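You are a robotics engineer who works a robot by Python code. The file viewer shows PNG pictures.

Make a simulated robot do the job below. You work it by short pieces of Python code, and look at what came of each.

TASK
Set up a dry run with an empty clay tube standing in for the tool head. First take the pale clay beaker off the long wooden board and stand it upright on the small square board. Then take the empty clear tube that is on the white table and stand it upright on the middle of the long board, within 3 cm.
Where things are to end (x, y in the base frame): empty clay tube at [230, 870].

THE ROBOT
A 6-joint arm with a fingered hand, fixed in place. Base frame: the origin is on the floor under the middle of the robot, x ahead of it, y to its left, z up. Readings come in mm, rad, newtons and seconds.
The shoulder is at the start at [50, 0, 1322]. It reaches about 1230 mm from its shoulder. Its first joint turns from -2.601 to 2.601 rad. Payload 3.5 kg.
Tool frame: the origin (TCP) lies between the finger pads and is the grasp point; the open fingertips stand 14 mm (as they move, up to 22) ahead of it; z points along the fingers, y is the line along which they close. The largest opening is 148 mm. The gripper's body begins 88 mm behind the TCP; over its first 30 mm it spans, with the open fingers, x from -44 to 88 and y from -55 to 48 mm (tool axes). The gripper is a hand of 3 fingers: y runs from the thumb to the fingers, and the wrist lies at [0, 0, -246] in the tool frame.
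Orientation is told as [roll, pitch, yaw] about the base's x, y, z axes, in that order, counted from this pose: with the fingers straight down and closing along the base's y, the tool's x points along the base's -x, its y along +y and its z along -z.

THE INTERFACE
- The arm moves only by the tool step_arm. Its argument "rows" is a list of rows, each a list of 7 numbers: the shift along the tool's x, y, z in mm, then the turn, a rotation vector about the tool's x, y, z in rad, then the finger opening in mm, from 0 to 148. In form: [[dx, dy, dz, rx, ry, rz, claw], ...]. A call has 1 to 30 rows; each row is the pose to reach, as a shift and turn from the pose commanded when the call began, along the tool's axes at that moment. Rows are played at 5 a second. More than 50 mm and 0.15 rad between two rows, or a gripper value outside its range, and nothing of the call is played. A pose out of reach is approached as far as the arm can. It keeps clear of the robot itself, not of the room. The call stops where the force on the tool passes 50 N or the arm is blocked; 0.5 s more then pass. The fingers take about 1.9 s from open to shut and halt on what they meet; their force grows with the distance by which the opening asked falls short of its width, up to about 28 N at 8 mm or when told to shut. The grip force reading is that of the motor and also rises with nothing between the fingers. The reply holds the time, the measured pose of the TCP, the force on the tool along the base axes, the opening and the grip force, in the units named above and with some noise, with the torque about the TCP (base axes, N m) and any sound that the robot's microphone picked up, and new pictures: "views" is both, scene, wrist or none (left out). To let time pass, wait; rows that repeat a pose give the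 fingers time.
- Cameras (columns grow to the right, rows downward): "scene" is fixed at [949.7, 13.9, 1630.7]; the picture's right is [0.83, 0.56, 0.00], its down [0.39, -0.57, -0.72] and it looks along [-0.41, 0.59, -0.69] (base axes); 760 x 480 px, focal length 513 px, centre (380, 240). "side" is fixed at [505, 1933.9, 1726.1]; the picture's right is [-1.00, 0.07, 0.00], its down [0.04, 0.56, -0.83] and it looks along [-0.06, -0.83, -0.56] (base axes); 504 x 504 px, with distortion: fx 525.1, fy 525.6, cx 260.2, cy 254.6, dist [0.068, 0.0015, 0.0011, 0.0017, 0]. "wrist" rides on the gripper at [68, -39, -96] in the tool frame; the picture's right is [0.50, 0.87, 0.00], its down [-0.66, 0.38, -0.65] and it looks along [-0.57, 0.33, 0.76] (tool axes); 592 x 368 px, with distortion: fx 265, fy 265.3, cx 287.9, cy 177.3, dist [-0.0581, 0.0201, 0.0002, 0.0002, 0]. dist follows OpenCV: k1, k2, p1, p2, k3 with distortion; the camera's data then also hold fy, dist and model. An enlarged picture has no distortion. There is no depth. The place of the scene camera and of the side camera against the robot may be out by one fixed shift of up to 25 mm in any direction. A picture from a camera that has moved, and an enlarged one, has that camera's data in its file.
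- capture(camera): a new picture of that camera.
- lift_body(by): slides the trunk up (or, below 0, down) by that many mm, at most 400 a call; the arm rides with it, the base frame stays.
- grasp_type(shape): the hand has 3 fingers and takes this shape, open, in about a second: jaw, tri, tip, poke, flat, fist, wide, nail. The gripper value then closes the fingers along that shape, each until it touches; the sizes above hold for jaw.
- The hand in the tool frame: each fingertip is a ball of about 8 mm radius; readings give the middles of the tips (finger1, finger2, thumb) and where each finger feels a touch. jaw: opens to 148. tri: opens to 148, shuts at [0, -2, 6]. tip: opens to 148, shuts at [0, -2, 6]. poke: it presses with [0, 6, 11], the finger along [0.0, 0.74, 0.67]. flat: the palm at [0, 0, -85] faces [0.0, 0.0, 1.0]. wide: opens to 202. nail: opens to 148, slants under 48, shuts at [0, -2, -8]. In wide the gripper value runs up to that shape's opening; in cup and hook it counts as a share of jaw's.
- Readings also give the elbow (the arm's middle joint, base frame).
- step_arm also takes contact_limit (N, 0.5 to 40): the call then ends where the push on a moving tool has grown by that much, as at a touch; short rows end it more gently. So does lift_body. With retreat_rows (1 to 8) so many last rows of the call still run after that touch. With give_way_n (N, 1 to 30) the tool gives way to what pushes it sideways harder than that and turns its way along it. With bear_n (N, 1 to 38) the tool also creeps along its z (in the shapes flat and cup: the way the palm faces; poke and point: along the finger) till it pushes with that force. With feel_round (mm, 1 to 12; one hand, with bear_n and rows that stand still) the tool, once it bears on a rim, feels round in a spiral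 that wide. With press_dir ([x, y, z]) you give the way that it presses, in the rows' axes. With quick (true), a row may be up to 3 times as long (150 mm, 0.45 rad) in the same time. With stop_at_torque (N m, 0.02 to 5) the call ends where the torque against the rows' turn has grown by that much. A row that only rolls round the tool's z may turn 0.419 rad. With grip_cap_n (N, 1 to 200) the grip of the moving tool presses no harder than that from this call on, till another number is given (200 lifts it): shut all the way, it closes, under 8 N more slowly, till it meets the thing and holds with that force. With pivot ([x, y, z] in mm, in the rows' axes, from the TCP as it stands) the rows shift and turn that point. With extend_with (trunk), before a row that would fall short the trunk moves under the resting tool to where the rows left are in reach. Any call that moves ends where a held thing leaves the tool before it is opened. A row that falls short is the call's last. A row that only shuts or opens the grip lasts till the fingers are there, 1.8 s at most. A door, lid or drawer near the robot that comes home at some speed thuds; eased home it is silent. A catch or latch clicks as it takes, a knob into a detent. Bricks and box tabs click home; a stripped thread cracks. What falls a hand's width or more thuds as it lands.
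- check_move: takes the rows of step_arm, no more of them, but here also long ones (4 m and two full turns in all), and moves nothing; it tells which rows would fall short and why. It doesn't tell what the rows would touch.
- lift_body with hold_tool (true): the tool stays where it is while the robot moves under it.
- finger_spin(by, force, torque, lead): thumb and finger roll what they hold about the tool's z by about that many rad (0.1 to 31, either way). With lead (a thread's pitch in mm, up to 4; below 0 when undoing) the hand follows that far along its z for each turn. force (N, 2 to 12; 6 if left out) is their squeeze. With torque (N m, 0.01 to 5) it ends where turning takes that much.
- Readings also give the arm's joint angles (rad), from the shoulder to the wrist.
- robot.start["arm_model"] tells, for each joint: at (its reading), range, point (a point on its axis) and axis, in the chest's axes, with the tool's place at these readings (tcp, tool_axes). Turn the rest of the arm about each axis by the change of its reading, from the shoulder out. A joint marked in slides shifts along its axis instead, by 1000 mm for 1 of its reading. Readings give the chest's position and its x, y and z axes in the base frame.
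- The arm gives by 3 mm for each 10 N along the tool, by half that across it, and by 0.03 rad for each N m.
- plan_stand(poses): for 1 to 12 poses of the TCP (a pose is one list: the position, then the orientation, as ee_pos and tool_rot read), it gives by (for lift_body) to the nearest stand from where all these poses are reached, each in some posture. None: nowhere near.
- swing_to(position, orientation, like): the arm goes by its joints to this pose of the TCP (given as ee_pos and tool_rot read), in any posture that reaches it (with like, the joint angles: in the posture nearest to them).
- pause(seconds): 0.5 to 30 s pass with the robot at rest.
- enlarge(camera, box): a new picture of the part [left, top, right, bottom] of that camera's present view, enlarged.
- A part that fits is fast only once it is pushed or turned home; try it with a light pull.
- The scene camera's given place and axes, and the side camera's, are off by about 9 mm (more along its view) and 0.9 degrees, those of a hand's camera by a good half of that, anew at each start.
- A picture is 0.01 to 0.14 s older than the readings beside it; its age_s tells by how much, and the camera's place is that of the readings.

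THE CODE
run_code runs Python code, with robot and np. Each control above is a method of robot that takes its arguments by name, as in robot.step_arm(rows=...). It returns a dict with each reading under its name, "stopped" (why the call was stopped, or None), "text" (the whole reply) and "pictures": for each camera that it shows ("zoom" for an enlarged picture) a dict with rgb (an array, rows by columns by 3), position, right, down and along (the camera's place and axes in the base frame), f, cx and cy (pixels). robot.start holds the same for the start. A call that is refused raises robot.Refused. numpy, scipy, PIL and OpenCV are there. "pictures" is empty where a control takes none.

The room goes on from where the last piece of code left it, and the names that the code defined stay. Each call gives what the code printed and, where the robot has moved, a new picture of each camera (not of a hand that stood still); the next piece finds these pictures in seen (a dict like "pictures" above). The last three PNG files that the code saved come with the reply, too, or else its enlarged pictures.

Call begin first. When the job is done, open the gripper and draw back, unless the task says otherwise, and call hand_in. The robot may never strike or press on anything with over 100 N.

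Request:
begin()

```text
The code runs in /workdir/runs/start0.
time_s: 0.0
ee_pos: [-95.7, 633.5, 1075.1]
tool_rot: [0.0, 0.0, 0.0]
ft_force: [-0.8, 0.9, -0.5]
ft_torque: [-0.02, 0.0, -0.01]
grip_width: 147.8
gripper_force: 0.0
shape: jaw
fingertips: [[70.9, 41.2, 6.6], [-70.8, 41.4, 6.5], [-0.7, -82.1, 6.0]]
joint angles: [-1.796, 0.0, 0.119, 0.093, 0.0, -1.571, 0.225]
elbow: [-72.8, 536.1, 1321.3]
trunk travel left (down, up): [-837.0, 133.0]
chest position: [-0.3, -0.3, 1322.2]
chest axes: [[1.0, 0.0, 0.0001], [0.0, 1.0, -0.0002], [-0.0001, 0.0002, 1.0]]
at 0 s; pictures: scene, wrist, side
```

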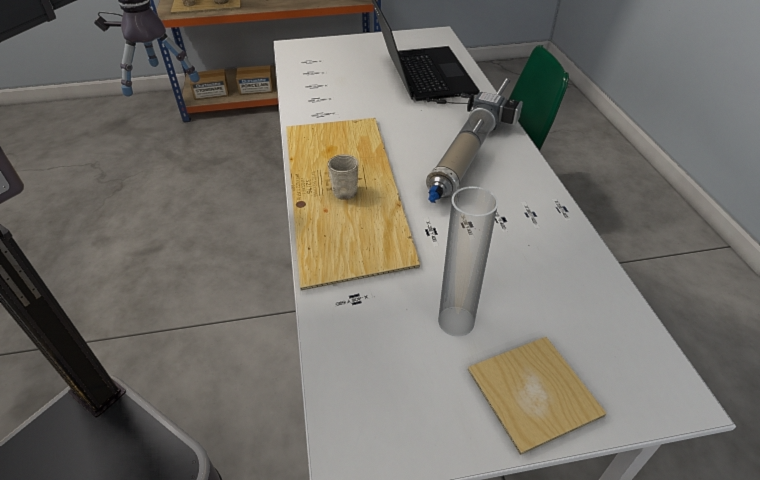

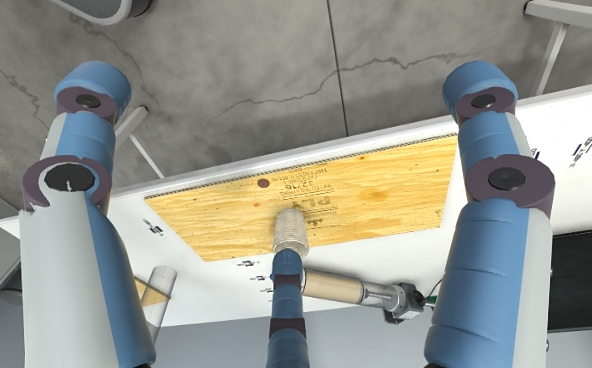

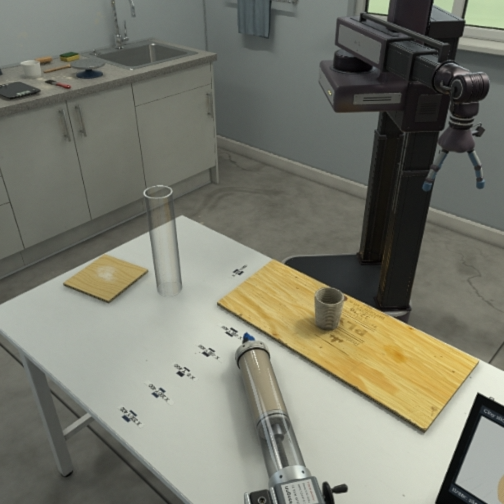

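```python
import json
print(robot.start.keys())
print(robot.start['arm_model'])
print(robot.start['text'])
for k,v in robot.start['pictures'].items():
    print(k,{a:b for a,b in v.items() if a!='rgb'})
from PIL import Image
Z={}
def zoom(cam,box,name):
    r=robot.enlarge(camera=cam,box=box)
    p=r['pictures']['zoom']; Z[name]=p
    Image.fromarray(p['rgb']).save(name+'.png')
    print(name,p['rgb'].shape,{a:b for a,b in p.items() if a!='rgb'})
    return p
zoom('scene',[300,130,400,220],'a1')
zoom('scene',[400,170,560,350],'a2')
zoom('scene',[450,320,630,470],'a3')
```

```text
dict_keys(['stopped', 'text', 'time_s', 'ee_pos', 'tool_rot', 'ft_force', 'ft_torque', 'grip_width', 'gripper_force', 'shape', 'fingertips', 'joint angles', 'elbow', 'trunk travel left (down, up)', 'chest position', 'chest axes', 'pictures', 'arm_model'])
{'at': [-1.79559, 0.0, 0.11781, 0.09215, 0.00052, -1.57045, 0.22462], 'range': [[-2.56563, 2.56563], [0.0, 0.0], [0.0, 0.27925], [0.0, 0.27925], [-2.86234, 2.86234], [-2.00713, 2.00713], [-3.00197, 3.00197]], 'point': [[50.1, -0.2, -109.9], [50.1, -0.2, 0.1], [-47.5, 426.6, 0.1], [-72.5, 535.9, 0.2], [-72.5, 535.9, 0.2], [-94.7, 633.4, 0.2], [-94.8, 633.4, -64.8]], 'axis': [[-0.0001, 0.0002, -1.0], [0.0, 0.0, 0.0], [-0.2229, 0.9749, 0.0002], [-0.2229, 0.9749, 0.0002], [-0.2229, 0.9749, 0.0002], [0.9748, 0.2229, -0.0005], [-0.0007, 0.0005, -1.0]], 'slides': [False, False, True, True, False, False, False], 'tcp': [-94.9, 633.5, -245.5], 'tool_axes': [[-1.0, -0.0002, 0.0007], [-0.0002, 1.0, 0.0005], [-0.0007, 0.0005, -1.0]]}
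time_s: 0.0
ee_pos: [-95.7, 633.5, 1075.1]
tool_rot: [0.0, 0.0, 0.0]
ft_force: [-0.8, 0.9, -0.5]
ft_torque: [-0.02, 0.0, -0.01]
grip_width: 147.8
gripper_force: 0.0
shape: jaw
fingertips: [[70.9, 41.2, 6.6], [-70.8, 41.4, 6.5], [-0.7, -82.1, 6.0]]
joint angles: [-1.796, 0.0, 0.119, 0.093, 0.0, -1.571, 0.225]
elbow: [-72.8, 536.1, 1321.3]
trunk travel left (down, up): [-837.0, 133.0]
chest position: [-0.3, -0.3, 1322.2]
chest axes: [[1.0, 0.0, 0.0001], [0.0, 1.0, -0.0002], [-0.0001, 0.0002, 1.0]]
scene {'position': array([ 949.7,   13.9, 1630.7]), 'right': array([0.826 , 0.5637, 0.    ]), 'down': array([ 0.3911, -0.5731, -0.7202]), 'along': array([-0.406 ,  0.5949, -0.6938]), 'f': 513.2, 'cx': 380.0, 'cy': 240.0, 'age_s': 0.086}
wrist {'position': array([-163.6,  594.5, 1171.6]), 'right': array([-4.991e-01,  8.665e-01, -1.000e-04]), 'down': array([0.655 , 0.3773, 0.6547]), 'along': array([ 0.5674,  0.3266, -0.7559]), 'f': 265.0, 'cx': 287.9, 'cy': 177.3, 'fy': 265.3, 'dist': array([-0.0581,  0.0201,  0.0002,  0.0002,  0.    ]), 'model': 'radial', 'age_s': 0.019}
side {'position': array([ 505. , 1933.9, 1726.1]), 'right': array([-0.9976,  0.0695,  0.    ]), 'down': array([ 0.0387,  0.5556, -0.8305]), 'along': array([-0.0578, -0.8285, -0.557 ]), 'f': 525.1, 'cx': 260.2, 'cy': 254.6, 'fy': 525.6, 'dist': array([0.068 , 0.0015, 0.0011, 0.0017, 0.    ]), 'model': 'radial', 'age_s': 0.112}
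a1 (480, 760, 3) {'position': array([ 949.7,   13.9, 1630.7]), 'right': array([0.826 , 0.5637, 0.    ]), 'down': array([ 0.3911, -0.5731, -0.7202]), 'along': array([-0.406 ,  0.5949, -0.6938]), 'f': 2736.8, 'cx': 540.0, 'cy': 586.7, 'age_s': 0.086}
a2 (480, 760, 3) {'position': array([ 949.7,   13.9, 1630.7]), 'right': array([0.826 , 0.5637, 0.    ]), 'down': array([ 0.3911, -0.5731, -0.7202]), 'along': array([-0.406 ,  0.5949, -0.6938]), 'f': 1368.4, 'cx': 113.3, 'cy': 186.7, 'age_s': 0.086}
a3 (480, 760, 3) {'position': array([ 949.7,   13.9, 1630.7]), 'right': array([0.826 , 0.5637, 0.    ]), 'down': array([ 0.3911, -0.5731, -0.7202]), 'along': array([-0.406 ,  0.5949, -0.6938]), 'f': 1642.1, 'cx': -132.0, 'cy': -256.0, 'age_s': 0.086}
at 0 s; pictures: a1.png, a2.png, a3.png
```

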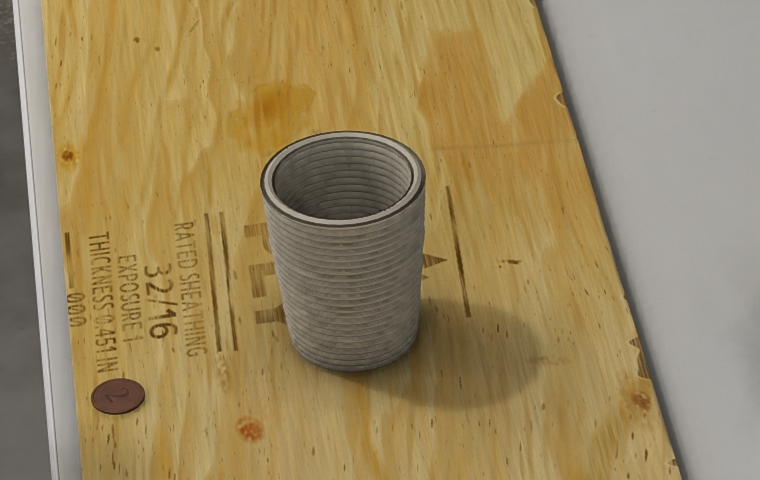

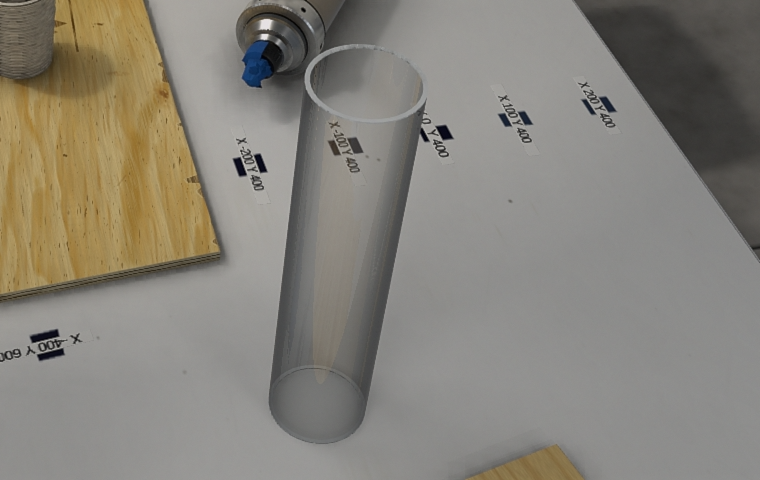

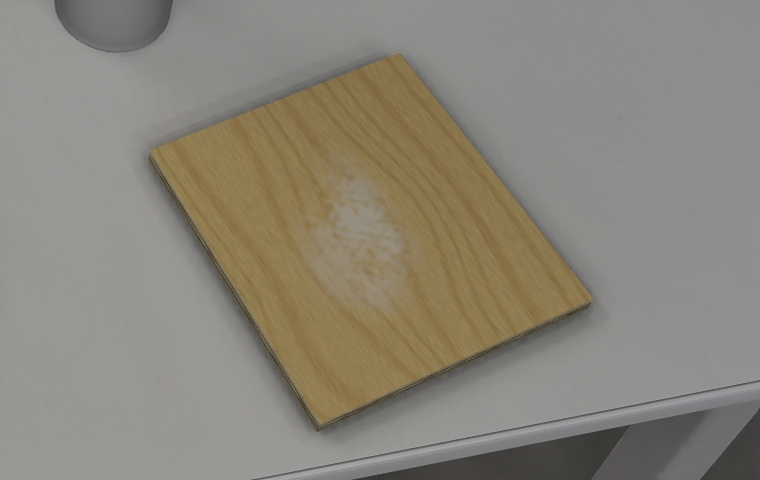

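```python
zoom('side',[280,260,380,360],'b1')
zoom('side',[50,170,210,330],'b2')
zoom('side',[200,210,500,450],'b3')
```

```text
b1 (504, 504, 3) {'position': array([ 505. , 1933.9, 1726.1]), 'right': array([-0.9976,  0.0695,  0.    ]), 'down': array([ 0.0387,  0.5556, -0.8305]), 'along': array([-0.0578, -0.8285, -0.557 ]), 'f': 2658.0, 'cx': -99.9, 'cy': -27.3, 'age_s': 0.112}
b2 (504, 504, 3) {'position': array([ 505. , 1933.9, 1726.1]), 'right': array([-0.9976,  0.0695,  0.    ]), 'down': array([ 0.0387,  0.5556, -0.8305]), 'along': array([-0.0578, -0.8285, -0.557 ]), 'f': 1658.0, 'cx': 660.0, 'cy': 266.4, 'age_s': 0.112}
b3 (504, 504, 3) {'position': array([ 505. , 1933.9, 1726.1]), 'right': array([-0.9976,  0.0695,  0.    ]), 'down': array([ 0.0387,  0.5556, -0.8305]), 'along': array([-0.0578, -0.8285, -0.557 ]), 'f': 893.6, 'cx': 102.4, 'cy': 125.5, 'age_s': 0.112}
at 0 s; pictures: b1.png, b2.png, b3.png
```

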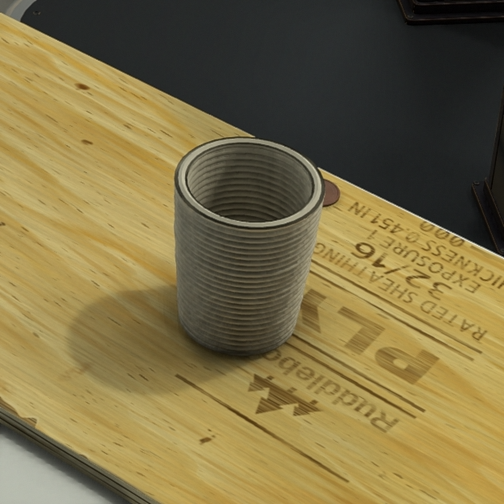

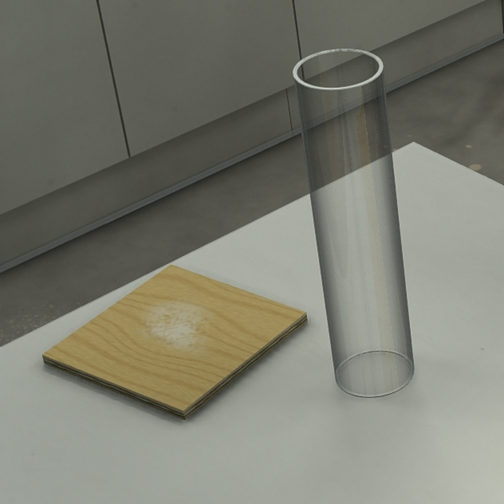

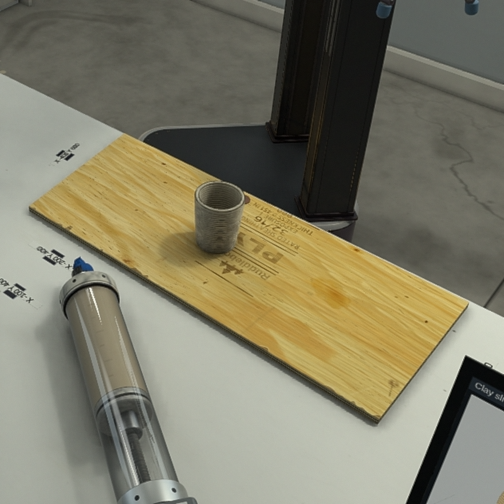

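```python
zoom('scene',[270,105,440,305],'a4')
zoom('wrist',[120,120,480,345],'w1')
zoom('scene',[0,0,260,160],'a5')
```

```text
a4 (480, 760, 3) {'position': array([ 949.7,   13.9, 1630.7]), 'right': array([0.826 , 0.5637, 0.    ]), 'down': array([ 0.3911, -0.5731, -0.7202]), 'along': array([-0.406 ,  0.5949, -0.6938]), 'f': 1231.6, 'cx': 440.0, 'cy': 324.0, 'age_s': 0.086}
w1 (373, 592, 3) {'position': array([-163.6,  594.5, 1171.6]), 'right': array([-4.991e-01,  8.665e-01, -1.000e-04]), 'down': array([0.655 , 0.3773, 0.6547]), 'along': array([ 0.5674,  0.3266, -0.7559]), 'f': 420.0, 'cx': 275.7, 'cy': 95.4, 'age_s': 0.019}
a5 (480, 760, 3) {'position': array([ 949.7,   13.9, 1630.7]), 'right': array([0.826 , 0.5637, 0.    ]), 'down': array([ 0.3911, -0.5731, -0.7202]), 'along': array([-0.406 ,  0.5949, -0.6938]), 'f': 1500.0, 'cx': 1110.8, 'cy': 701.5, 'age_s': 0.086}
at 0 s; pictures: a4.png, w1.png, a5.png
```

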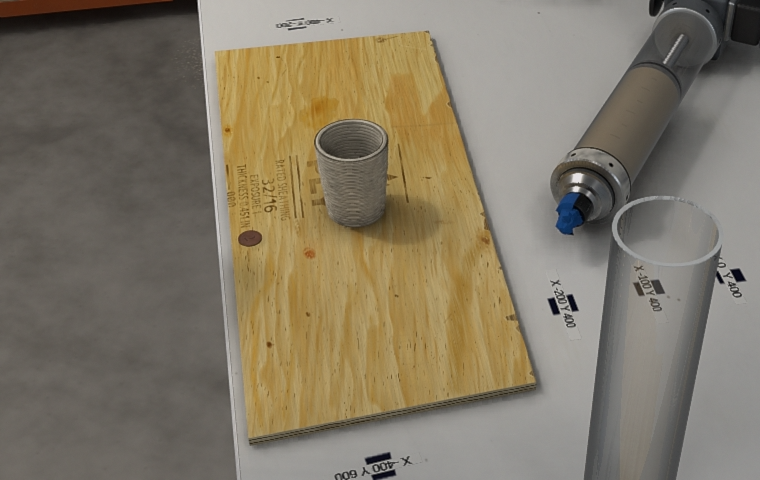

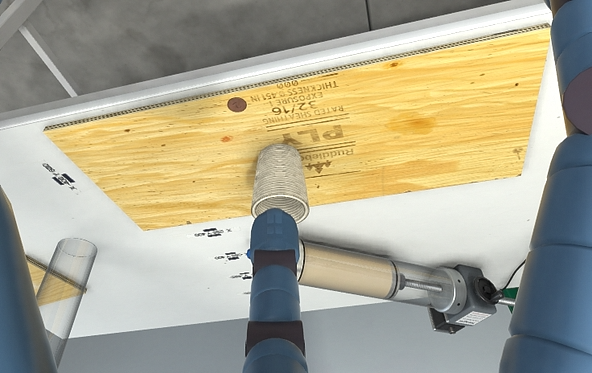

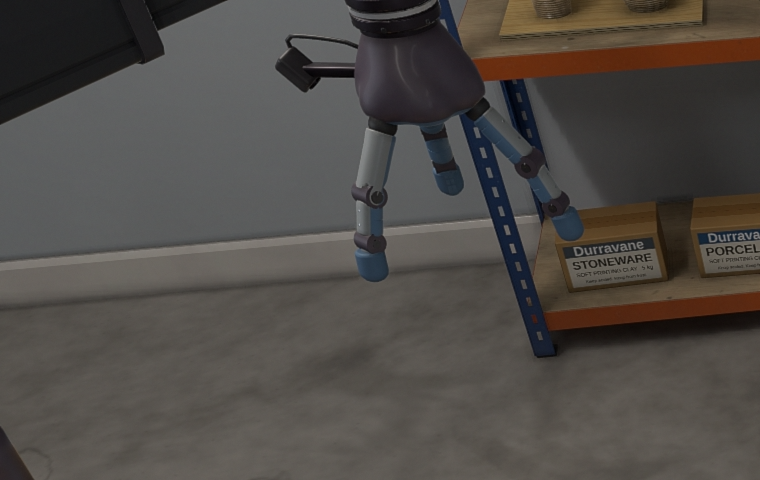

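```python
import cv2
def ray(p,u,v):
    if 'dist' in p and p.get('dist') is not None:
        K=np.array([[p['f'],0,p['cx']],[0,p.get('fy',p['f']),p['cy']],[0,0,1]])
        x,y=cv2.undistortPoints(np.array([[[u,v]]],float),K,np.array(p['dist'],float))[0,0]
    else:
        x,y=(u-p['cx'])/p['f'],(v-p['cy'])/p['f']
    d=np.array(p['along'])+x*np.array(p['right'])+y*np.array(p['down'])
    return np.array(p['position'],float),d/np.linalg.norm(d)
def tri(*obs):
    A=np.zeros((3,3));b=np.zeros(3);R=[]
    for p,u,v in obs:
        o,d=ray(p,u,v);M=np.eye(3)-np.outer(d,d);A+=M;b+=M@o;R.append((o,M))
    X=np.linalg.solve(A,b)
    return X.round(1),[round(float(np.linalg.norm(M@(X-o))),1) for o,M in R]
def onz(p,u,v,z):
    o,d=ray(p,u,v);return (o+d*(z-o[2])/d[2]).round(1)
def proj(p,X):
    d=np.array(X,float)-p['position'];c=np.array([d@p['right'],d@p['down'],d@p['along']])
    if 'dist' in p:
        K=np.array([[p['f'],0,p['cx']],[0,p.get('fy',p['f']),p['cy']],[0,0,1]])
        return cv2.projectPoints(c[None],np.zeros(3),np.zeros(3),K,np.array(p['dist'],float))[0][0,0]
    return np.array([p['cx']+p['f']*c[0]/c[2],p['cy']+p['f']*c[1]/c[2]])
print('beaker top',tri((Z['a1'],343,178),(Z['b1'],249,181)))
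print('tube top',tri((Z['a2'],365,83),(Z['b2'],338,68)))
print('tube bot',tri((Z['a2'],317,404),(Z['b2'],374,373)))
print('sq',tri((Z['a3'],150,152),(Z['b2'],307,314)),tri((Z['a3'],401,54),(Z['b2'],185,411)),tri((Z['a3'],592,299),(Z['b2'],43,355)),tri((Z['a3'],318,425),(Z['b2'],171,265)))
L=[((249,438),(123,135),(43,128)),((536,383),(29,207),(142,231)),((428,31),(377,418),(523,175)),((215,51),(468,303),(551,24))]
for a,b,w in L:
    print('long',tri((Z['a4'],*a),(Z['b3'],*b)),tri((Z['a4'],*a),(Z['w1'],*w)),tri((Z['b3'],*b),(Z['w1'],*w)))
print('coin',tri((Z['a4'],250,238),(Z['w1'],237,104)))
for t in robot.start['fingertips']:
    X=np.array(robot.start['ee_pos'])+np.array([-t[0],t[1],-t[2]])
    print(X,proj(Z['a5'],X),proj(robot.start['pictures']['side'],X),proj(robot.start['pictures']['wrist'],X))
zoom('side',[400,100,504,204],'b4')
```

```text
beaker top (array([252.3, 858.1, 859.3]), [6.2, 6.2])
tube top (array([ 697.3,  653.8, 1079.2]), [7.4, 7.4])
tube bot (array([700.2, 652.1, 751.4]), [9.2, 9.2])
sq (array([773.4, 560.3, 759.7]), [9.8, 9.8]) (array([871.1, 710.9, 762.9]), [12.0, 12.0]) (array([1022.4,  611.6,  762.8]), [11.2, 11.2]) (array([925.1, 460.1, 760.5]), [9.6, 9.6])
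long (array([372.6, 535.1, 758.9]), [5.4, 5.4]) (array([373.8, 528.4, 753.4]), [9.1, 9.1]) (array([367. , 521.1, 753. ]), [0.5, 0.5])
long (array([555.2, 743.5, 761.3]), [8.6, 8.6]) (array([562.8, 735.5, 756.5]), [9.6, 9.6]) (array([549. , 727.4, 755. ]), [2.9, 2.9])
long (array([ 104.8, 1214.9,  768.3]), [5.9, 5.9]) (array([ 105.6, 1216. ,  752.2]), [10.6, 10.6]) (array([  96.1, 1198.2,  753.1]), [4.3, 4.3])
long (array([-100. , 1019.4,  765.1]), [4.4, 4.4]) (array([ -98.8, 1012.3,  753. ]), [12.3, 12.3]) (array([-106.9, 1001.2,  750.9]), [6.8, 6.8])
coin (array([191.3, 745.3, 758.4]), [9.1, 9.1])
[-166.6  674.7 1068.5] [444.05120662 203.60419177] [474.31851829 188.71639292] [466.41423598  78.66849485]
[ -24.9  674.9 1068.6] [560.60911382 249.60379066] [422.47618874 190.6481807 ] [288.5562764 254.9345864]
[ -95.   551.4 1069.1] [369.85001321 288.42540869] [432.63219103 170.33748487] [107.96274407  80.57964949]
b4 (504, 504, 3) {'position': array([ 505. , 1933.9, 1726.1]), 'right': array([-0.9976,  0.0695,  0.    ]), 'down': array([ 0.0387,  0.5556, -0.8305]), 'along': array([-0.0578, -0.8285, -0.557 ]), 'f': 2567.7, 'cx': -672.0, 'cy': 747.8, 'age_s': 0.112}
at 0 s; pictures: b4.png
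```

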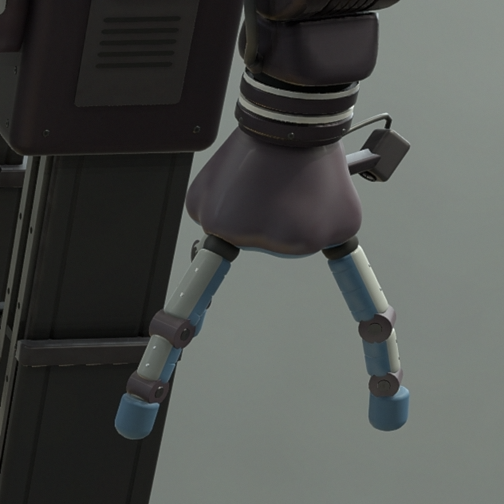

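```python
from scipy.spatial.transform import Rotation as Rot
R0=np.diag([-1.,1,-1])
def Rof(rpy): return Rot.from_euler('xyz',rpy).as_matrix()@R0
def rpyof(R): return Rot.from_matrix(R@R0).as_euler('xyz')
def ang(P): return np.arctan2(P[1],P[0]-50)
def Rtool(theta,tilt=0.,spin=0.):
    # camera inward, finger2 outward; tilt>0: fingers point outward
    R=Rot.from_euler('z',theta-np.pi/6+spin).as_matrix()@R0
    t=np.array([-np.sin(theta),np.cos(theta),0])
    return Rot.from_rotvec(-tilt*t).as_matrix()@R
S={'last':robot.start,'claw':148}
def cur():
    r=S['last'];return np.array(r['ee_pos'],float),Rof(r['tool_rot'])
def mkrows(P,R,claw=None,step=25,rstep=0.08,n=None,ease=True):
    P0,Rc=cur()
    d=Rc.T@(np.array(P,float)-P0); w=Rot.from_matrix(Rc.T@R).as_rotvec()
    if n is None: n=int(max(1,np.ceil(np.linalg.norm(d)/step),np.ceil(np.linalg.norm(w)/rstep)))
    c=S['claw'] if claw is None else claw
    s=np.arange(1,n+1)/n
    if ease and n>3: s=0.5*s+0.5*(1-np.cos(np.pi*s))/2
    return [[*(d*k),*(w*k),c] for k in s]
def show(r,full=False):
    if full: print(r['text']);return
    print({k:r.get(k) for k in ['stopped','time_s','ee_pos','tool_rot','ft_force','ft_torque','grip_width','gripper_force','joint angles','trunk travel left (down, up)']})
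def step(rows,full=False,**kw):
    rows=[[float(x) for x in r] for r in rows]
    r=robot.step_arm(rows=rows,**kw);S['last']=r;S['claw']=rows[-1][6];show(r,full);return r
B=np.array([250,855,830.]);Q=np.array([897,583,830.]);T=np.array([698,650,1050.])
print(Rtool(ang(B),0.2))
for name,P,tl in [('B',B,0.2),('Q',Q,0.),('Q',Q,0.15),('Q',Q,0.2),('Q',Q,0.25),('T',T,0)]:
    r=robot.plan_stand(poses=[[*map(float,P),*map(float,rpyof(Rtool(ang(P),tl)))]]);print(name,tl,r['text'])
r=robot.check_move(rows=[[float(x) for x in q] for q in mkrows([250,855,1000],Rtool(ang(B)),n=8)]);print(r['text'])
r=robot.check_move(rows=[[float(x) for x in q] for q in mkrows([250,855,830],Rtool(ang(B)),n=8)]);print(r['text'])
```

```text
[[-0.68017984 -0.73164729  0.04525083]
 [-0.71256807  0.67440705  0.19344732]
 [-0.17205269  0.09933467 -0.98006658]]
B 0.2 by: None
Q 0.0 by: None
Q 0.15 by: None
Q 0.2 by: None
Q 0.25 by: None
T 0 by: None
would fall short: row 1, 2, 3, 4, 5, 6, 7, 8 (row 1: the arm can't take that pose from this posture; short by 23.0 mm and 0.052 rad; no clear posture reaches the last pose from here; with extend_with the robot looks for a place from which the rows are in reach)
fingertips at the last pose, as now bent (base frame): [[172.0, 832.0, 995.0], [269.0, 935.0, 995.0], [310.0, 799.0, 995.0]]
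would fall short: row 1, 2, 3, 4, 5, 6, 7, 8 (row 1: the arm can't take that pose from this posture; short by 37.0 mm and 0.07 rad; no clear posture reaches the last pose from here; with extend_with the robot looks for a place from which the rows are in reach)
fingertips at the last pose, as now bent (base frame): [[172.0, 832.0, 825.0], [269.0, 935.0, 825.0], [310.0, 799.0, 825.0]]
at 0 s; pictures: scene, wrist, side
```

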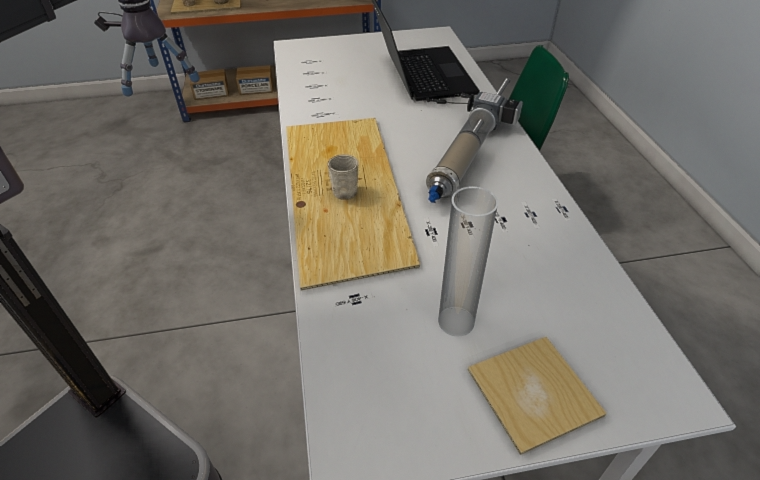

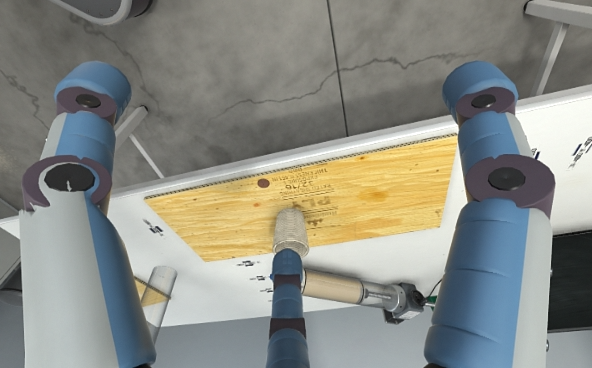

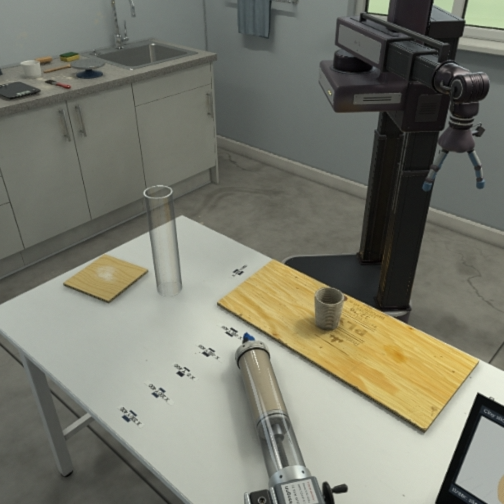

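```python
def chk(rows):
    r=robot.check_move(rows=[[float(x) for x in q] for q in rows]);print(r['text']);return r
P0,Rc=cur()
print('level');chk(mkrows([250,855,1075.1],Rtool(ang(B)),n=8))
print('level same R');chk(mkrows([250,855,1075.1],Rc,n=8))
print('down');chk([[0,0,z,0,0,0,148] for z in (5,10,20,30,40,60,80)])
print('up');chk([[0,0,-z,0,0,0,148] for z in (5,10,20,30,40,60,80)])
print('out');chk([[0,y,0,0,0,0,148] for y in (50,100,200,300,330,350,380)])
print('spin');chk([[0,0,0,0,0,y,148] for y in (.1,.3,.6,1)])
print(robot.plan_stand(poses=[[-95.7,633.5,1075.1,0,0,0]])['text'])
print(robot.plan_stand(poses=[[-95.7,633.5,975.1,0,0,0]])['text'])
```

```text
level
every row is in reach
fingertips at the last pose, as now bent (base frame): [[172.0, 831.0, 1070.0], [269.0, 935.0, 1070.0], [310.0, 799.0, 1070.0]]
level same R
every row is in reach
fingertips at the last pose, as now bent (base frame): [[180.0, 896.0, 1070.0], [322.0, 896.0, 1070.0], [251.0, 773.0, 1070.0]]
down
would fall short: row 1, 2, 3, 4, 5, 6, 7 (row 1: the arm can't take that pose from this posture; short by 5.0 mm and 0.0 rad; no clear posture reaches the last pose from here; with extend_with the robot looks for a place from which the rows are in reach)
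fingertips at the last pose, as now bent (base frame): [[-166.0, 675.0, 990.0], [-24.0, 675.0, 990.0], [-95.0, 552.0, 990.0]]
up
would fall short: row 1, 2, 3, 4, 5, 6, 7 (row 1: the arm can't take that pose from this posture; short by 5.0 mm and 0.0 rad; no clear posture reaches the last pose from here; with extend_with the robot looks for a place from which the rows are in reach)
fingertips at the last pose, as now bent (base frame): [[-166.0, 675.0, 1150.0], [-24.0, 675.0, 1150.0], [-95.0, 552.0, 1150.0]]
out
would fall short: row 7 (row 7: joint 2, 3 at its end (1 is at the shoulder); short by 31.0 mm and 0.0 rad; no clear posture reaches the last pose from here; with extend_with the robot looks for a place from which the rows are in reach)
fingertips at the last pose, as now bent (base frame): [[-166.0, 1055.0, 1070.0], [-24.0, 1055.0, 1070.0], [-95.0, 932.0, 1070.0]]
spin
every row is in reach
fingertips at the last pose, as now bent (base frame): [[-99.0, 716.0, 1070.0], [-22.0, 596.0, 1070.0], [-164.0, 589.0, 1070.0]]
by: 0.0
by: -100.0
at 0 s; pictures: scene, wrist, side
```

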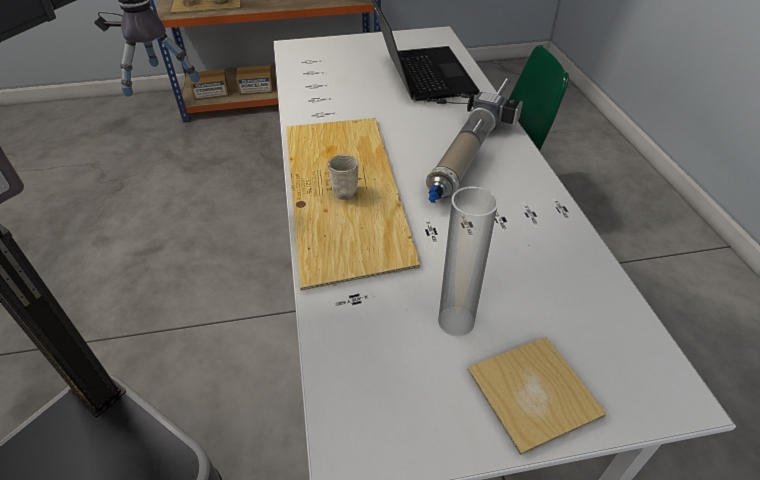

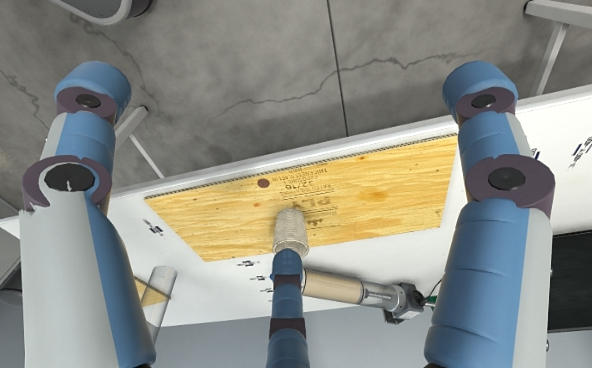

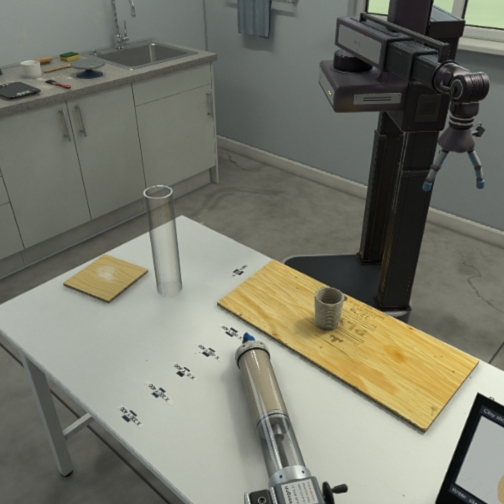

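```python
C={'P':np.array(robot.start['ee_pos'],float),'R':R0.copy()}
def wrist(P,R): return P-246*R[:,2]
def path(xy,R,claw=None,step_mm=22,rstep=0.07,n=None):
    P0,Rc=C['P'],C['R']; zw=wrist(P0,Rc)[2]
    w=Rot.from_matrix(Rc.T@R).as_rotvec(); d=np.array(xy[:2],float)-P0[:2]
    if n is None: n=int(max(1,np.ceil(np.linalg.norm(d)/step_mm),np.ceil(np.linalg.norm(w)/rstep)))
    c=S['claw'] if claw is None else claw
    s=np.arange(1,n+1)/n
    if n>3: s=0.4*s+0.6*(1-np.cos(np.pi*s))/2
    rows=[]
    for k in s:
        Rk=Rc@Rot.from_rotvec(w*k).as_matrix()
        Pk=np.array([*(P0[:2]+d*k),zw+246*Rk[2,2]])
        rows.append([*(Rc.T@(Pk-P0)),*(w*k),c])
    return rows,Pk,Rk
def go(xy,R=None,claw=None,full=False,step_mm=22,rstep=0.07,n=None,**kw):
    if R is None: R=C['R']
    rows,Pk,Rk=path(xy,R,claw,step_mm,rstep,n)
    r=step(rows,full,**kw)
    if r['stopped'] is None: C['P'],C['R']=Pk,Rk
    else: C['P'],C['R']=cur()
    print(' cmd',C['P'].round(1),rpyof(C['R']).round(3))
    return r
def lift(by,full=False,**kw):
    r=robot.lift_body(by=float(by),**kw);z0=S['last']['ee_pos'][2];S['last']=r
    C['P'][2]+= by if r['stopped'] is None else r['ee_pos'][2]-z0
    show(r,full);return r
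V={}
def snap(name,cam='wrist',save=True):
    r=robot.capture(camera=cam);p=r['pictures'][cam];V[name]=p
    if save: Image.fromarray(p['rgb']).save(name+'.png')
    return p
r=go(B,Rtool(ang(B)),full=True)
```

```text
time_s: 4.3
ee_pos: [251.1, 855.9, 1075.9]
tool_rot: [-0.001, 0.002, 0.819]
ft_force: [0.9, 1.1, -0.9]
ft_torque: [0.0, 0.0, -0.03]
grip_width: 147.8
gripper_force: 0.1
shape: jaw
fingertips: [[70.9, 41.2, 6.6], [-70.8, 41.4, 6.5], [-0.7, -82.1, 6.0]]
joint angles: [-1.34, 0.0, 0.232, 0.208, 0.002, -1.573, -1.049]
elbow: [229.7, 761.9, 1321.7]
joints allow a turn about the tool's z of: [4.014, -1.92]
trunk travel left (down, up): [-837.0, 133.0]
chest position: [-0.3, -0.2, 1322.1]
chest axes: [[1.0, 0.0, 0.0001], [0.0, 1.0, -0.0002], [-0.0001, 0.0002, 1.0]]
 cmd [ 250.   855.  1075.1] [0.    0.    0.817]
at 4 s; pictures: scene, wrist, side
```

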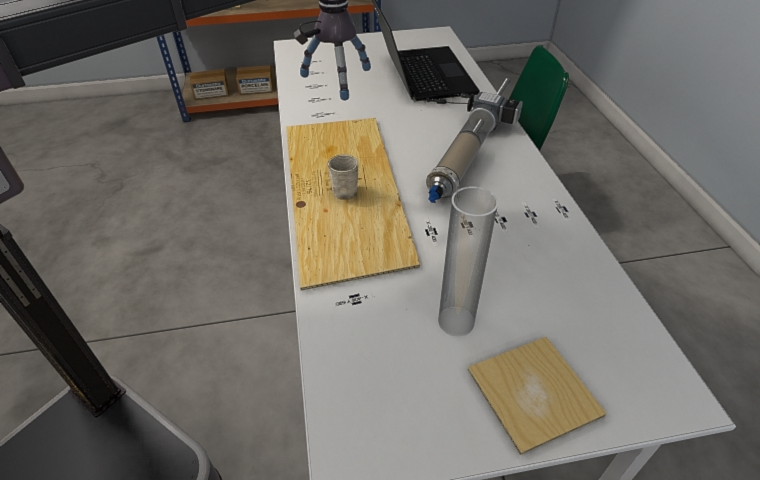

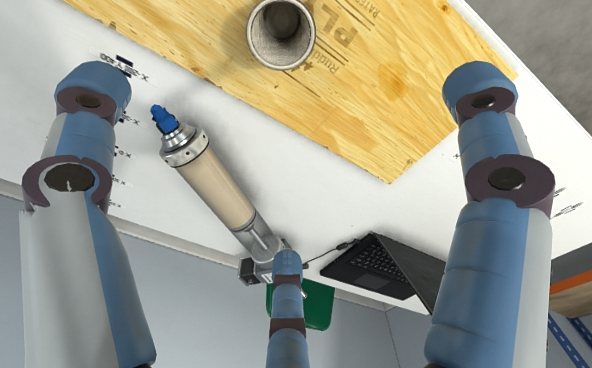

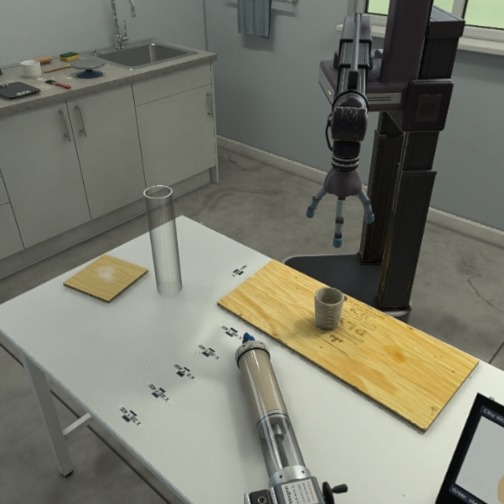

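```python
TIPS={}
def tips(r=None):
    r=r or S['last'];R=Rof(r['tool_rot'])
    return np.array([np.array(r['ee_pos'])+R@np.array(t) for t in r['fingertips']])
TIPS[1]=tips()
zoom('scene',[285,30,395,110],'s_t1')
zoom('side',[295,180,385,270],'d_t1')
zoom('wrist',[200,0,360,100],'w2')
for X in TIPS[1]: print(X.round(1),proj(Z['s_t1'],X).round(1),proj(Z['d_t1'],X).round(1))
V['w2full']=seen['wrist']
```

```text
s_t1 (480, 760, 3) {'position': array([ 949.7,   13.9, 1630.7]), 'right': array([0.826 , 0.5637, 0.    ]), 'down': array([ 0.3911, -0.5731, -0.7202]), 'along': array([-0.406 ,  0.5949, -0.6938]), 'f': 3078.9, 'cx': 620.0, 'cy': 1260.0, 'age_s': 0.111}
d_t1 (504, 504, 3) {'position': array([ 505. , 1933.9, 1726.1]), 'right': array([-0.9976,  0.0695,  0.    ]), 'down': array([ 0.0387,  0.5556, -0.8305]), 'along': array([-0.0578, -0.8285, -0.557 ]), 'f': 2947.4, 'cx': -194.0, 'cy': 417.5, 'age_s': 0.071}
w2 (373, 592, 3) {'position': array([ 232.1,  778.3, 1172.5]), 'right': array([-9.743e-01,  2.252e-01, -1.000e-04]), 'down': array([0.1705, 0.7382, 0.6526]), 'along': array([ 0.1471,  0.6359, -0.7576]), 'f': 945.5, 'cx': 325.2, 'cy': 649.9, 'age_s': 0.044}
[ 172.6  832.2 1069.4] [153.4 307.5] [385.3 236.8]
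[ 269.2  935.9 1069.2] [512.6 270.8] [211.2 373.3]
[ 311.5  800.3 1070. ] [388.8 442.1] [ 61.8 210.5]
at 4 s; pictures: s_t1.png, d_t1.png, w2.png
```

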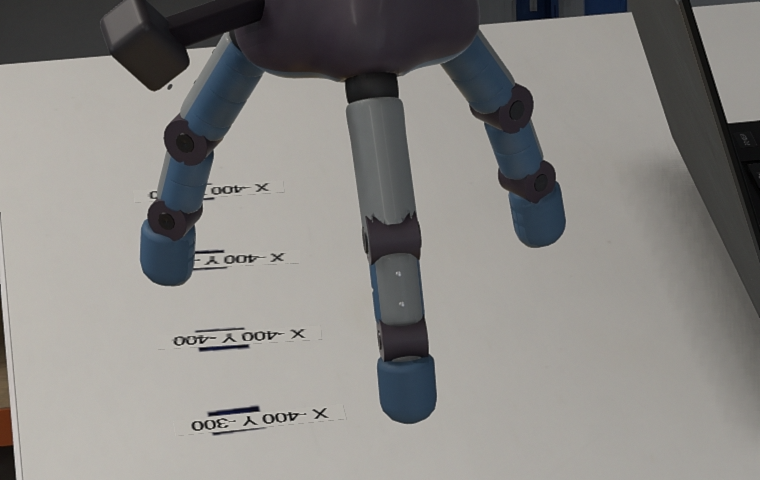

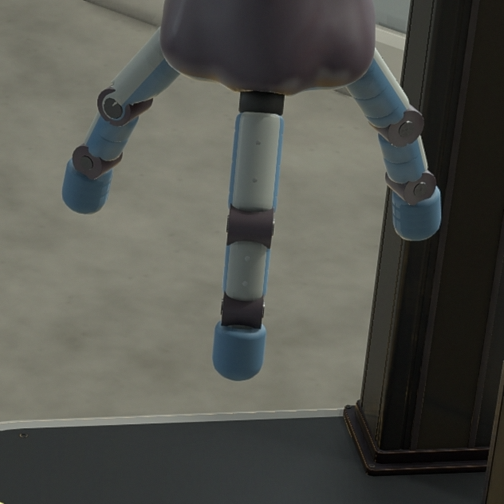

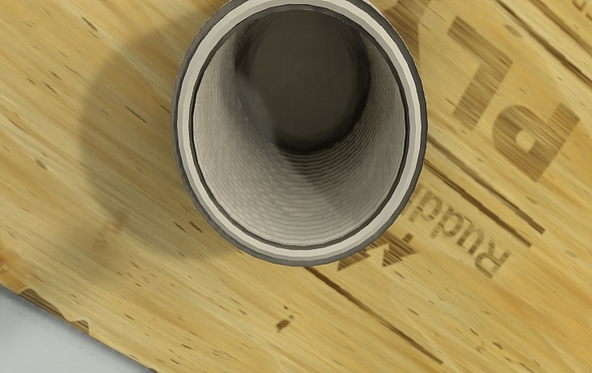

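```python
r=lift(-120,full=True)
TIPS[2]=tips()
V['w3full']=snap('w3full',save=False)
zoom('scene',[285,80,395,160],'s_t2')
zoom('side',[290,215,380,305],'d_t2')
zoom('wrist',[170,0,410,150],'w3')
```

```text
time_s: 6.2
ee_pos: [249.9, 855.6, 955.3]
tool_rot: [0.001, 0.0, 0.817]
ft_force: [-0.6, -0.1, 0.2]
ft_torque: [0.0, 0.03, 0.0]
grip_width: 147.8
gripper_force: 0.1
shape: jaw
fingertips: [[70.9, 41.2, 6.6], [-70.8, 41.4, 6.5], [-0.7, -82.1, 6.0]]
joint angles: [-1.34, 0.0, 0.232, 0.208, 0.0, -1.571, -1.047]
elbow: [224.4, 758.2, 1202.6]
trunk travel left (down, up): [-717.0, 253.0]
chest position: [0.6, 0.1, 1201.1]
chest axes: [[1.0, 0.0, 0.0], [0.0, 1.0, -0.0001], [0.0, 0.0001, 1.0]]
s_t2 (480, 760, 3) {'position': array([ 949.7,   13.9, 1630.7]), 'right': array([0.826 , 0.5637, 0.    ]), 'down': array([ 0.3911, -0.5731, -0.7202]), 'along': array([-0.406 ,  0.5949, -0.6938]), 'f': 3078.9, 'cx': 620.0, 'cy': 960.0, 'age_s': 0.081}
d_t2 (504, 504, 3) {'position': array([ 505. , 1933.9, 1726.1]), 'right': array([-0.9976,  0.0695,  0.    ]), 'down': array([ 0.0387,  0.5556, -0.8305]), 'along': array([-0.0578, -0.8285, -0.557 ]), 'f': 2947.4, 'cx': -166.4, 'cy': 221.7, 'age_s': 0.107}
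w3 (373, 592, 3) {'position': array([ 231.8,  781. , 1051.9]), 'right': array([-0.9738,  0.2276,  0.001 ]), 'down': array([0.1728, 0.7367, 0.6537]), 'along': array([ 0.1481,  0.6368, -0.7567]), 'f': 633.5, 'cx': 290.8, 'cy': 437.6, 'age_s': 0.048}
at 6 s; pictures: scene, wrist, side, s_t2.png, d_t2.png, w3.png
```

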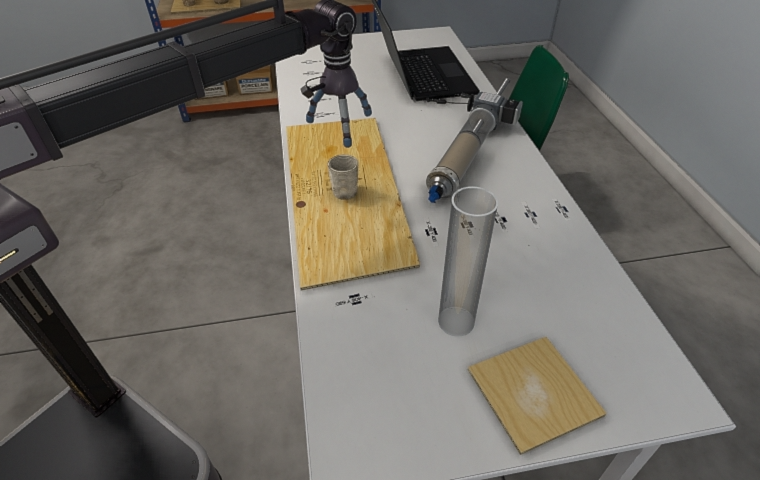

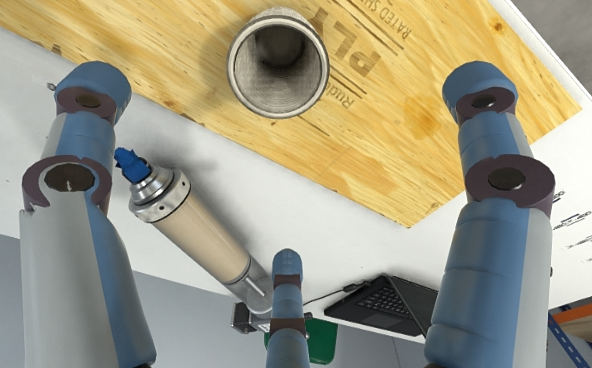

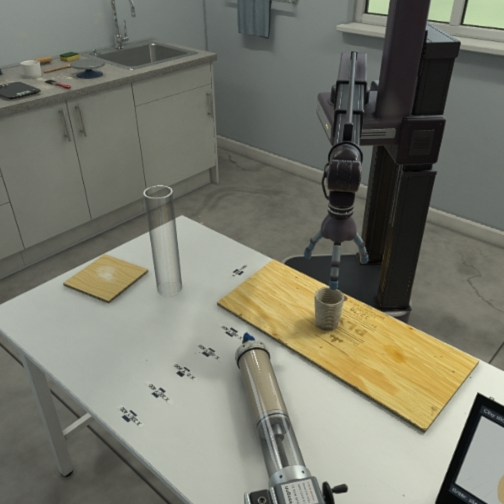

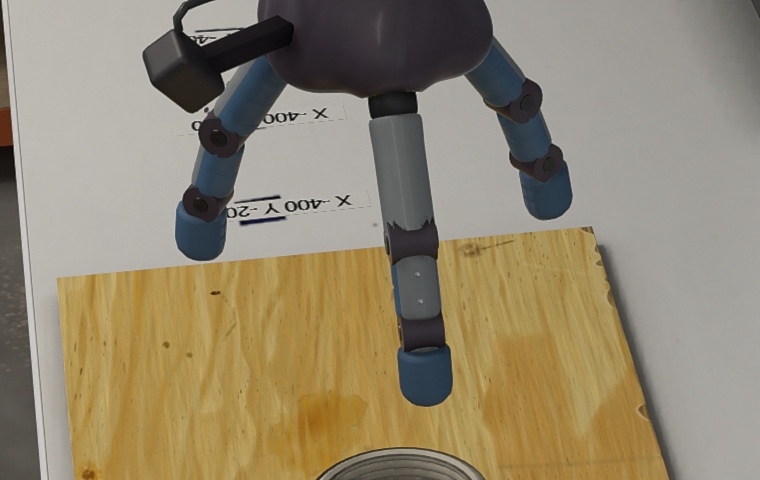

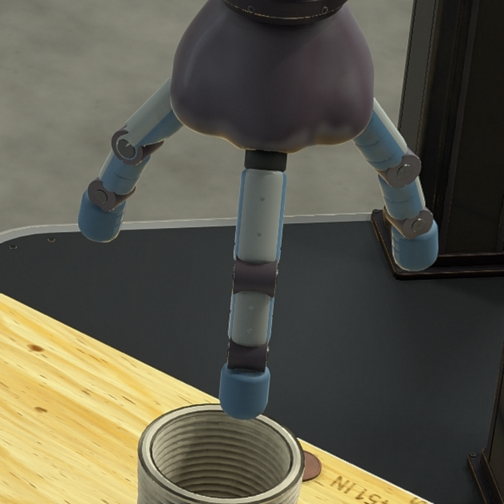

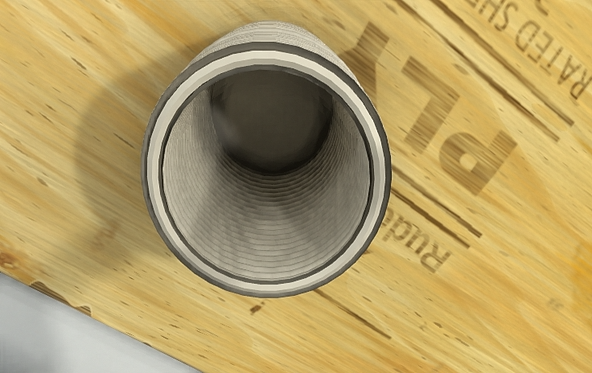

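```python
from scipy.optimize import least_squares
TIPS[0]=tips(robot.start)
Z['w2full']=V['w2full'];Z['w3full']=V['w3full'];Z['w0full']=robot.start['pictures']['wrist']
def camof(name):
    p=Z[name]
    if abs(p['position'][0]-949.7)<.2 and abs(p['position'][1]-13.9)<.2: return 0
    if abs(p['position'][1]-1933.9)<.2: return 1
    return 2
def corr(p,c):
    M=np.array([p['right'],p['down'],p['along']],float).T
    q=dict(p);q['position']=np.array(p['position'])+M@c[:3];M2=M@Rot.from_rotvec(c[3:]).as_matrix()
    q['right'],q['down'],q['along']=M2.T
    return q
known=[('a5',0,0,451,184),('a5',0,1,570,227),('a5',0,2,373,269),('b4',0,0,388,413),('b4',0,1,134,421),
('s_t1',1,0,166,262),('s_t1',1,1,539,224),('s_t1',1,2,408,397),('d_t1',1,0,417,219),('d_t1',1,1,239,357),('d_t1',1,2,84,193),
('s_t2',2,0,200,238),('s_t2',2,1,548,198),('s_t2',2,2,426,382),('d_t2',2,0,415,251),('d_t2',2,1,244,397),('d_t2',2,2,100,223)]
pts={'L0':[('a4',249,438),('b3',123,135),('w1',43,128)],'L1':[('a4',536,383),('b3',29,207),('w1',142,231)],
'L2':[('a4',428,31),('b3',377,418),('w1',523,175),('w2full',389,183),('w3full',408,227),('s_t2',592,227)],'L3':[('a4',215,51),('b3',468,303),('w1',551,24),('w3full',582,111),('s_t2',57,278)],
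'coin':[('a1',118,395),('w1',237,104)],
'Q0':[('a3',150,152),('b2',307,314)],'Q1':[('a3',401,54),('b2',185,411)],'Q2':[('a3',592,299),('b2',43,355)],'Q3':[('a3',318,425),('b2',171,265)],
'Tt':[('a2',365,83),('b2',338,68)],'Tb':[('a2',317,404),('b2',374,373)],
'knot':[('a1',511,262),('b1',206,440),('w2',283,323),('w3',256,308)],
'lineA':[('a1',448,187),('b1',347,480),('w2',441,362),('w3',390,337)]}
# circles: name -> list of (picture, u, v) on the outer rim
circ={'Brim':[('a1',260,181),('a1',426,177),('a1',343,130),('a1',343,227),('b1',174,181),('b1',324,185),('b1',249,135),('b1',249,229),
('w2',172,125),('w2',428,125),('w2',300,267),('w3',141,170),('w3',392,170),('w3',266,42),('w3',266,297)]}
def fit():
    names=list(pts);cn=list(circ)
    x0=np.concatenate([np.zeros(18)]+[tri(*[(Z[n],u,v) for n,u,v in pts[k]])[0] for k in names]+[CI[k] for k in cn])
    def res(x):
        c=x[:18].reshape(3,6);out=[];cache={}
        def cp(n):
            if n not in cache: cache[n]=corr(Z[n],c[camof(n)])
            return cache[n]
        def e(n,X,u,v,sig):
            p=cp(n);o,d=ray(p,u,v);w=X-o;w=w-d*(w@d)
            return [w@p['right']/sig,w@p['down']/sig]
        for n,i,j,u,v in known: out+=e(n,TIPS[i][j],u,v,1.8)
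        for i,k in enumerate(names):
            for n,u,v in pts[k]: out+=e(n,x[18+3*i:21+3*i],u,v,2.0)
        o0=18+3*len(names)
        for i,k in enumerate(cn):
            cx,cy,cz,rr=x[o0+4*i:o0+4*i+4]
            for n,u,v in circ[k]:
                o,d=ray(cp(n),u,v);X=o+d*(cz-o[2])/d[2];out.append((np.hypot(X[0]-cx,X[1]-cy)-rr)/2)
        for i in (0,1): out+=list(c[i,:3]/15)+list(c[i,3:]/0.012)
        out+=list(c[2,:3]/4)+list(c[2,3:]/0.007)
        zs=[x[20+3*i] for i,k in enumerate(names) if k[0] in 'Lkl']
        out+=list((np.array(zs)-np.mean(zs))/1.)
        zs=[x[20+3*i] for i,k in enumerate(names) if k[0] in 'Q']
        out+=list((np.array(zs)-np.mean(zs))/1.)
        return np.array(out)
    s=least_squares(res,x0,loss='soft_l1',x_scale='jac');x=s.x
    print('rms',np.sqrt(np.mean(s.fun**2)),'max',np.abs(s.fun).max());print(x[:18].reshape(3,6).round(4))
    W={k:x[18+3*i:21+3*i].round(1) for i,k in enumerate(names)}
    o0=18+3*len(names)
    for i,k in enumerate(cn): W[k]=x[o0+4*i:o0+4*i+4].round(1)
    for k in W: print(k,W[k])
    print('long mid',np.mean([W['L%d'%i] for i in range(4)],0),'square mid',np.mean([W['Q%d'%i] for i in range(4)],0))
    return x[:18].reshape(3,6),W
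CI={'Brim':[250,855,858,40]}
np.set_printoptions(suppress=True)
CC,W=fit()
```

```text
rms 0.5450409698939256 max 1.7784834478147997
[[ 3.3783  7.6842 16.3108 -0.0043 -0.0116  0.001 ]
 [-6.5748  3.0741  5.754  -0.0031 -0.0025 -0.0003]
 [-0.8816 -4.8241  1.4814 -0.0066  0.0064 -0.0015]]
L0 [375.8 525.2 747.9]
L1 [558.1 733.2 748.6]
L2 [ 101.6 1201.4  748.3]
L3 [-101.8 1005.   748. ]
coin [189.1 740.9 750.7]
Q0 [775.5 554.9 749.4]
Q1 [872.  705.4 749.8]
Q2 [1022.9  609.1  749.8]
Q3 [926.5 457.5 749.6]
Tt [ 701.1  644.  1067.6]
Tb [702.2 645.  739.3]
knot [286.3 938.  748.6]
lineA [219.6 972.4 748.7]
Brim [254.7 845.5 844.9  39.3]
long mid [233.425 866.2   748.2  ] square mid [899.225 581.725 749.65 ]
at 6 s; pictures: none, as the robot has not moved
```

```python
TILT=0.16
Bc=np.array([254.7,845.5]);thB=ang(Bc);uB=np.array([np.cos(thB),np.sin(thB)])
r=go(Bc-1*uB,Rtool(thB,TILT),n=6)
r=lift(-75,contact_limit=4)
print(tips().round(1))
zoom('wrist',[130,20,450,220],'w4')
zoom('scene',[295,115,395,205],'s_t3')
zoom('side',[285,245,375,335],'d_t3')
TIPS[3]=tips()
```

```text
{'stopped': None, 'time_s': 7.8, 'ee_pos': [255.4, 847.3, 960.1], 'tool_rot': [0.082, -0.137, 0.805], 'ft_force': [0.2, 0.2, -0.4], 'ft_torque': [0.02, 0.02, 0.01], 'grip_width': 147.8, 'gripper_force': 0.0, 'joint angles': [-1.333, 0.0, 0.208, 0.185, 0.002, -1.412, -1.047], 'trunk travel left (down, up)': [-717.0, 253.0]}
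 cmd [254.5 844.5 958.2] [ 0.081 -0.138  0.804]
{'stopped': None, 'time_s': 12.9, 'ee_pos': [255.8, 845.9, 885.6], 'tool_rot': [0.081, -0.135, 0.803], 'ft_force': [-0.4, -0.1, 0.3], 'ft_torque': [0.01, -0.04, 0.01], 'grip_width': 147.8, 'gripper_force': 0.0, 'joint angles': [-1.332, 0.0, 0.208, 0.185, 0.002, -1.412, -1.047], 'trunk travel left (down, up)': [-642.0, 328.0]}
[[177.4 824.6 872.8]
 [274.8 925.7 892. ]
 [316.  791.1 873.2]]
w4 (373, 592, 3) {'position': array([232.9, 757.1, 967.2]), 'right': array([-0.9723,  0.2338,  0.0008]), 'down': array([0.1509, 0.6254, 0.7656]), 'along': array([ 0.1785,  0.7445, -0.6434]), 'f': 474.1, 'cx': 292.1, 'cy': 293.0, 'age_s': 0.027}
s_t3 (480, 760, 3) {'position': array([ 949.7,   13.9, 1630.7]), 'right': array([0.826 , 0.5637, 0.    ]), 'down': array([ 0.3911, -0.5731, -0.7202]), 'along': array([-0.406 ,  0.5949, -0.6938]), 'f': 2736.8, 'cx': 566.7, 'cy': 666.7, 'age_s': 0.061}
d_t3 (504, 504, 3) {'position': array([ 505. , 1933.9, 1726.1]), 'right': array([-0.9976,  0.0695,  0.    ]), 'down': array([ 0.0387,  0.5556, -0.8305]), 'along': array([-0.0578, -0.8285, -0.557 ]), 'f': 2947.4, 'cx': -138.2, 'cy': 53.9, 'age_s': 0.087}
at 13 s; pictures: scene, wrist, side, w4.png, s_t3.png, d_t3.png
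```

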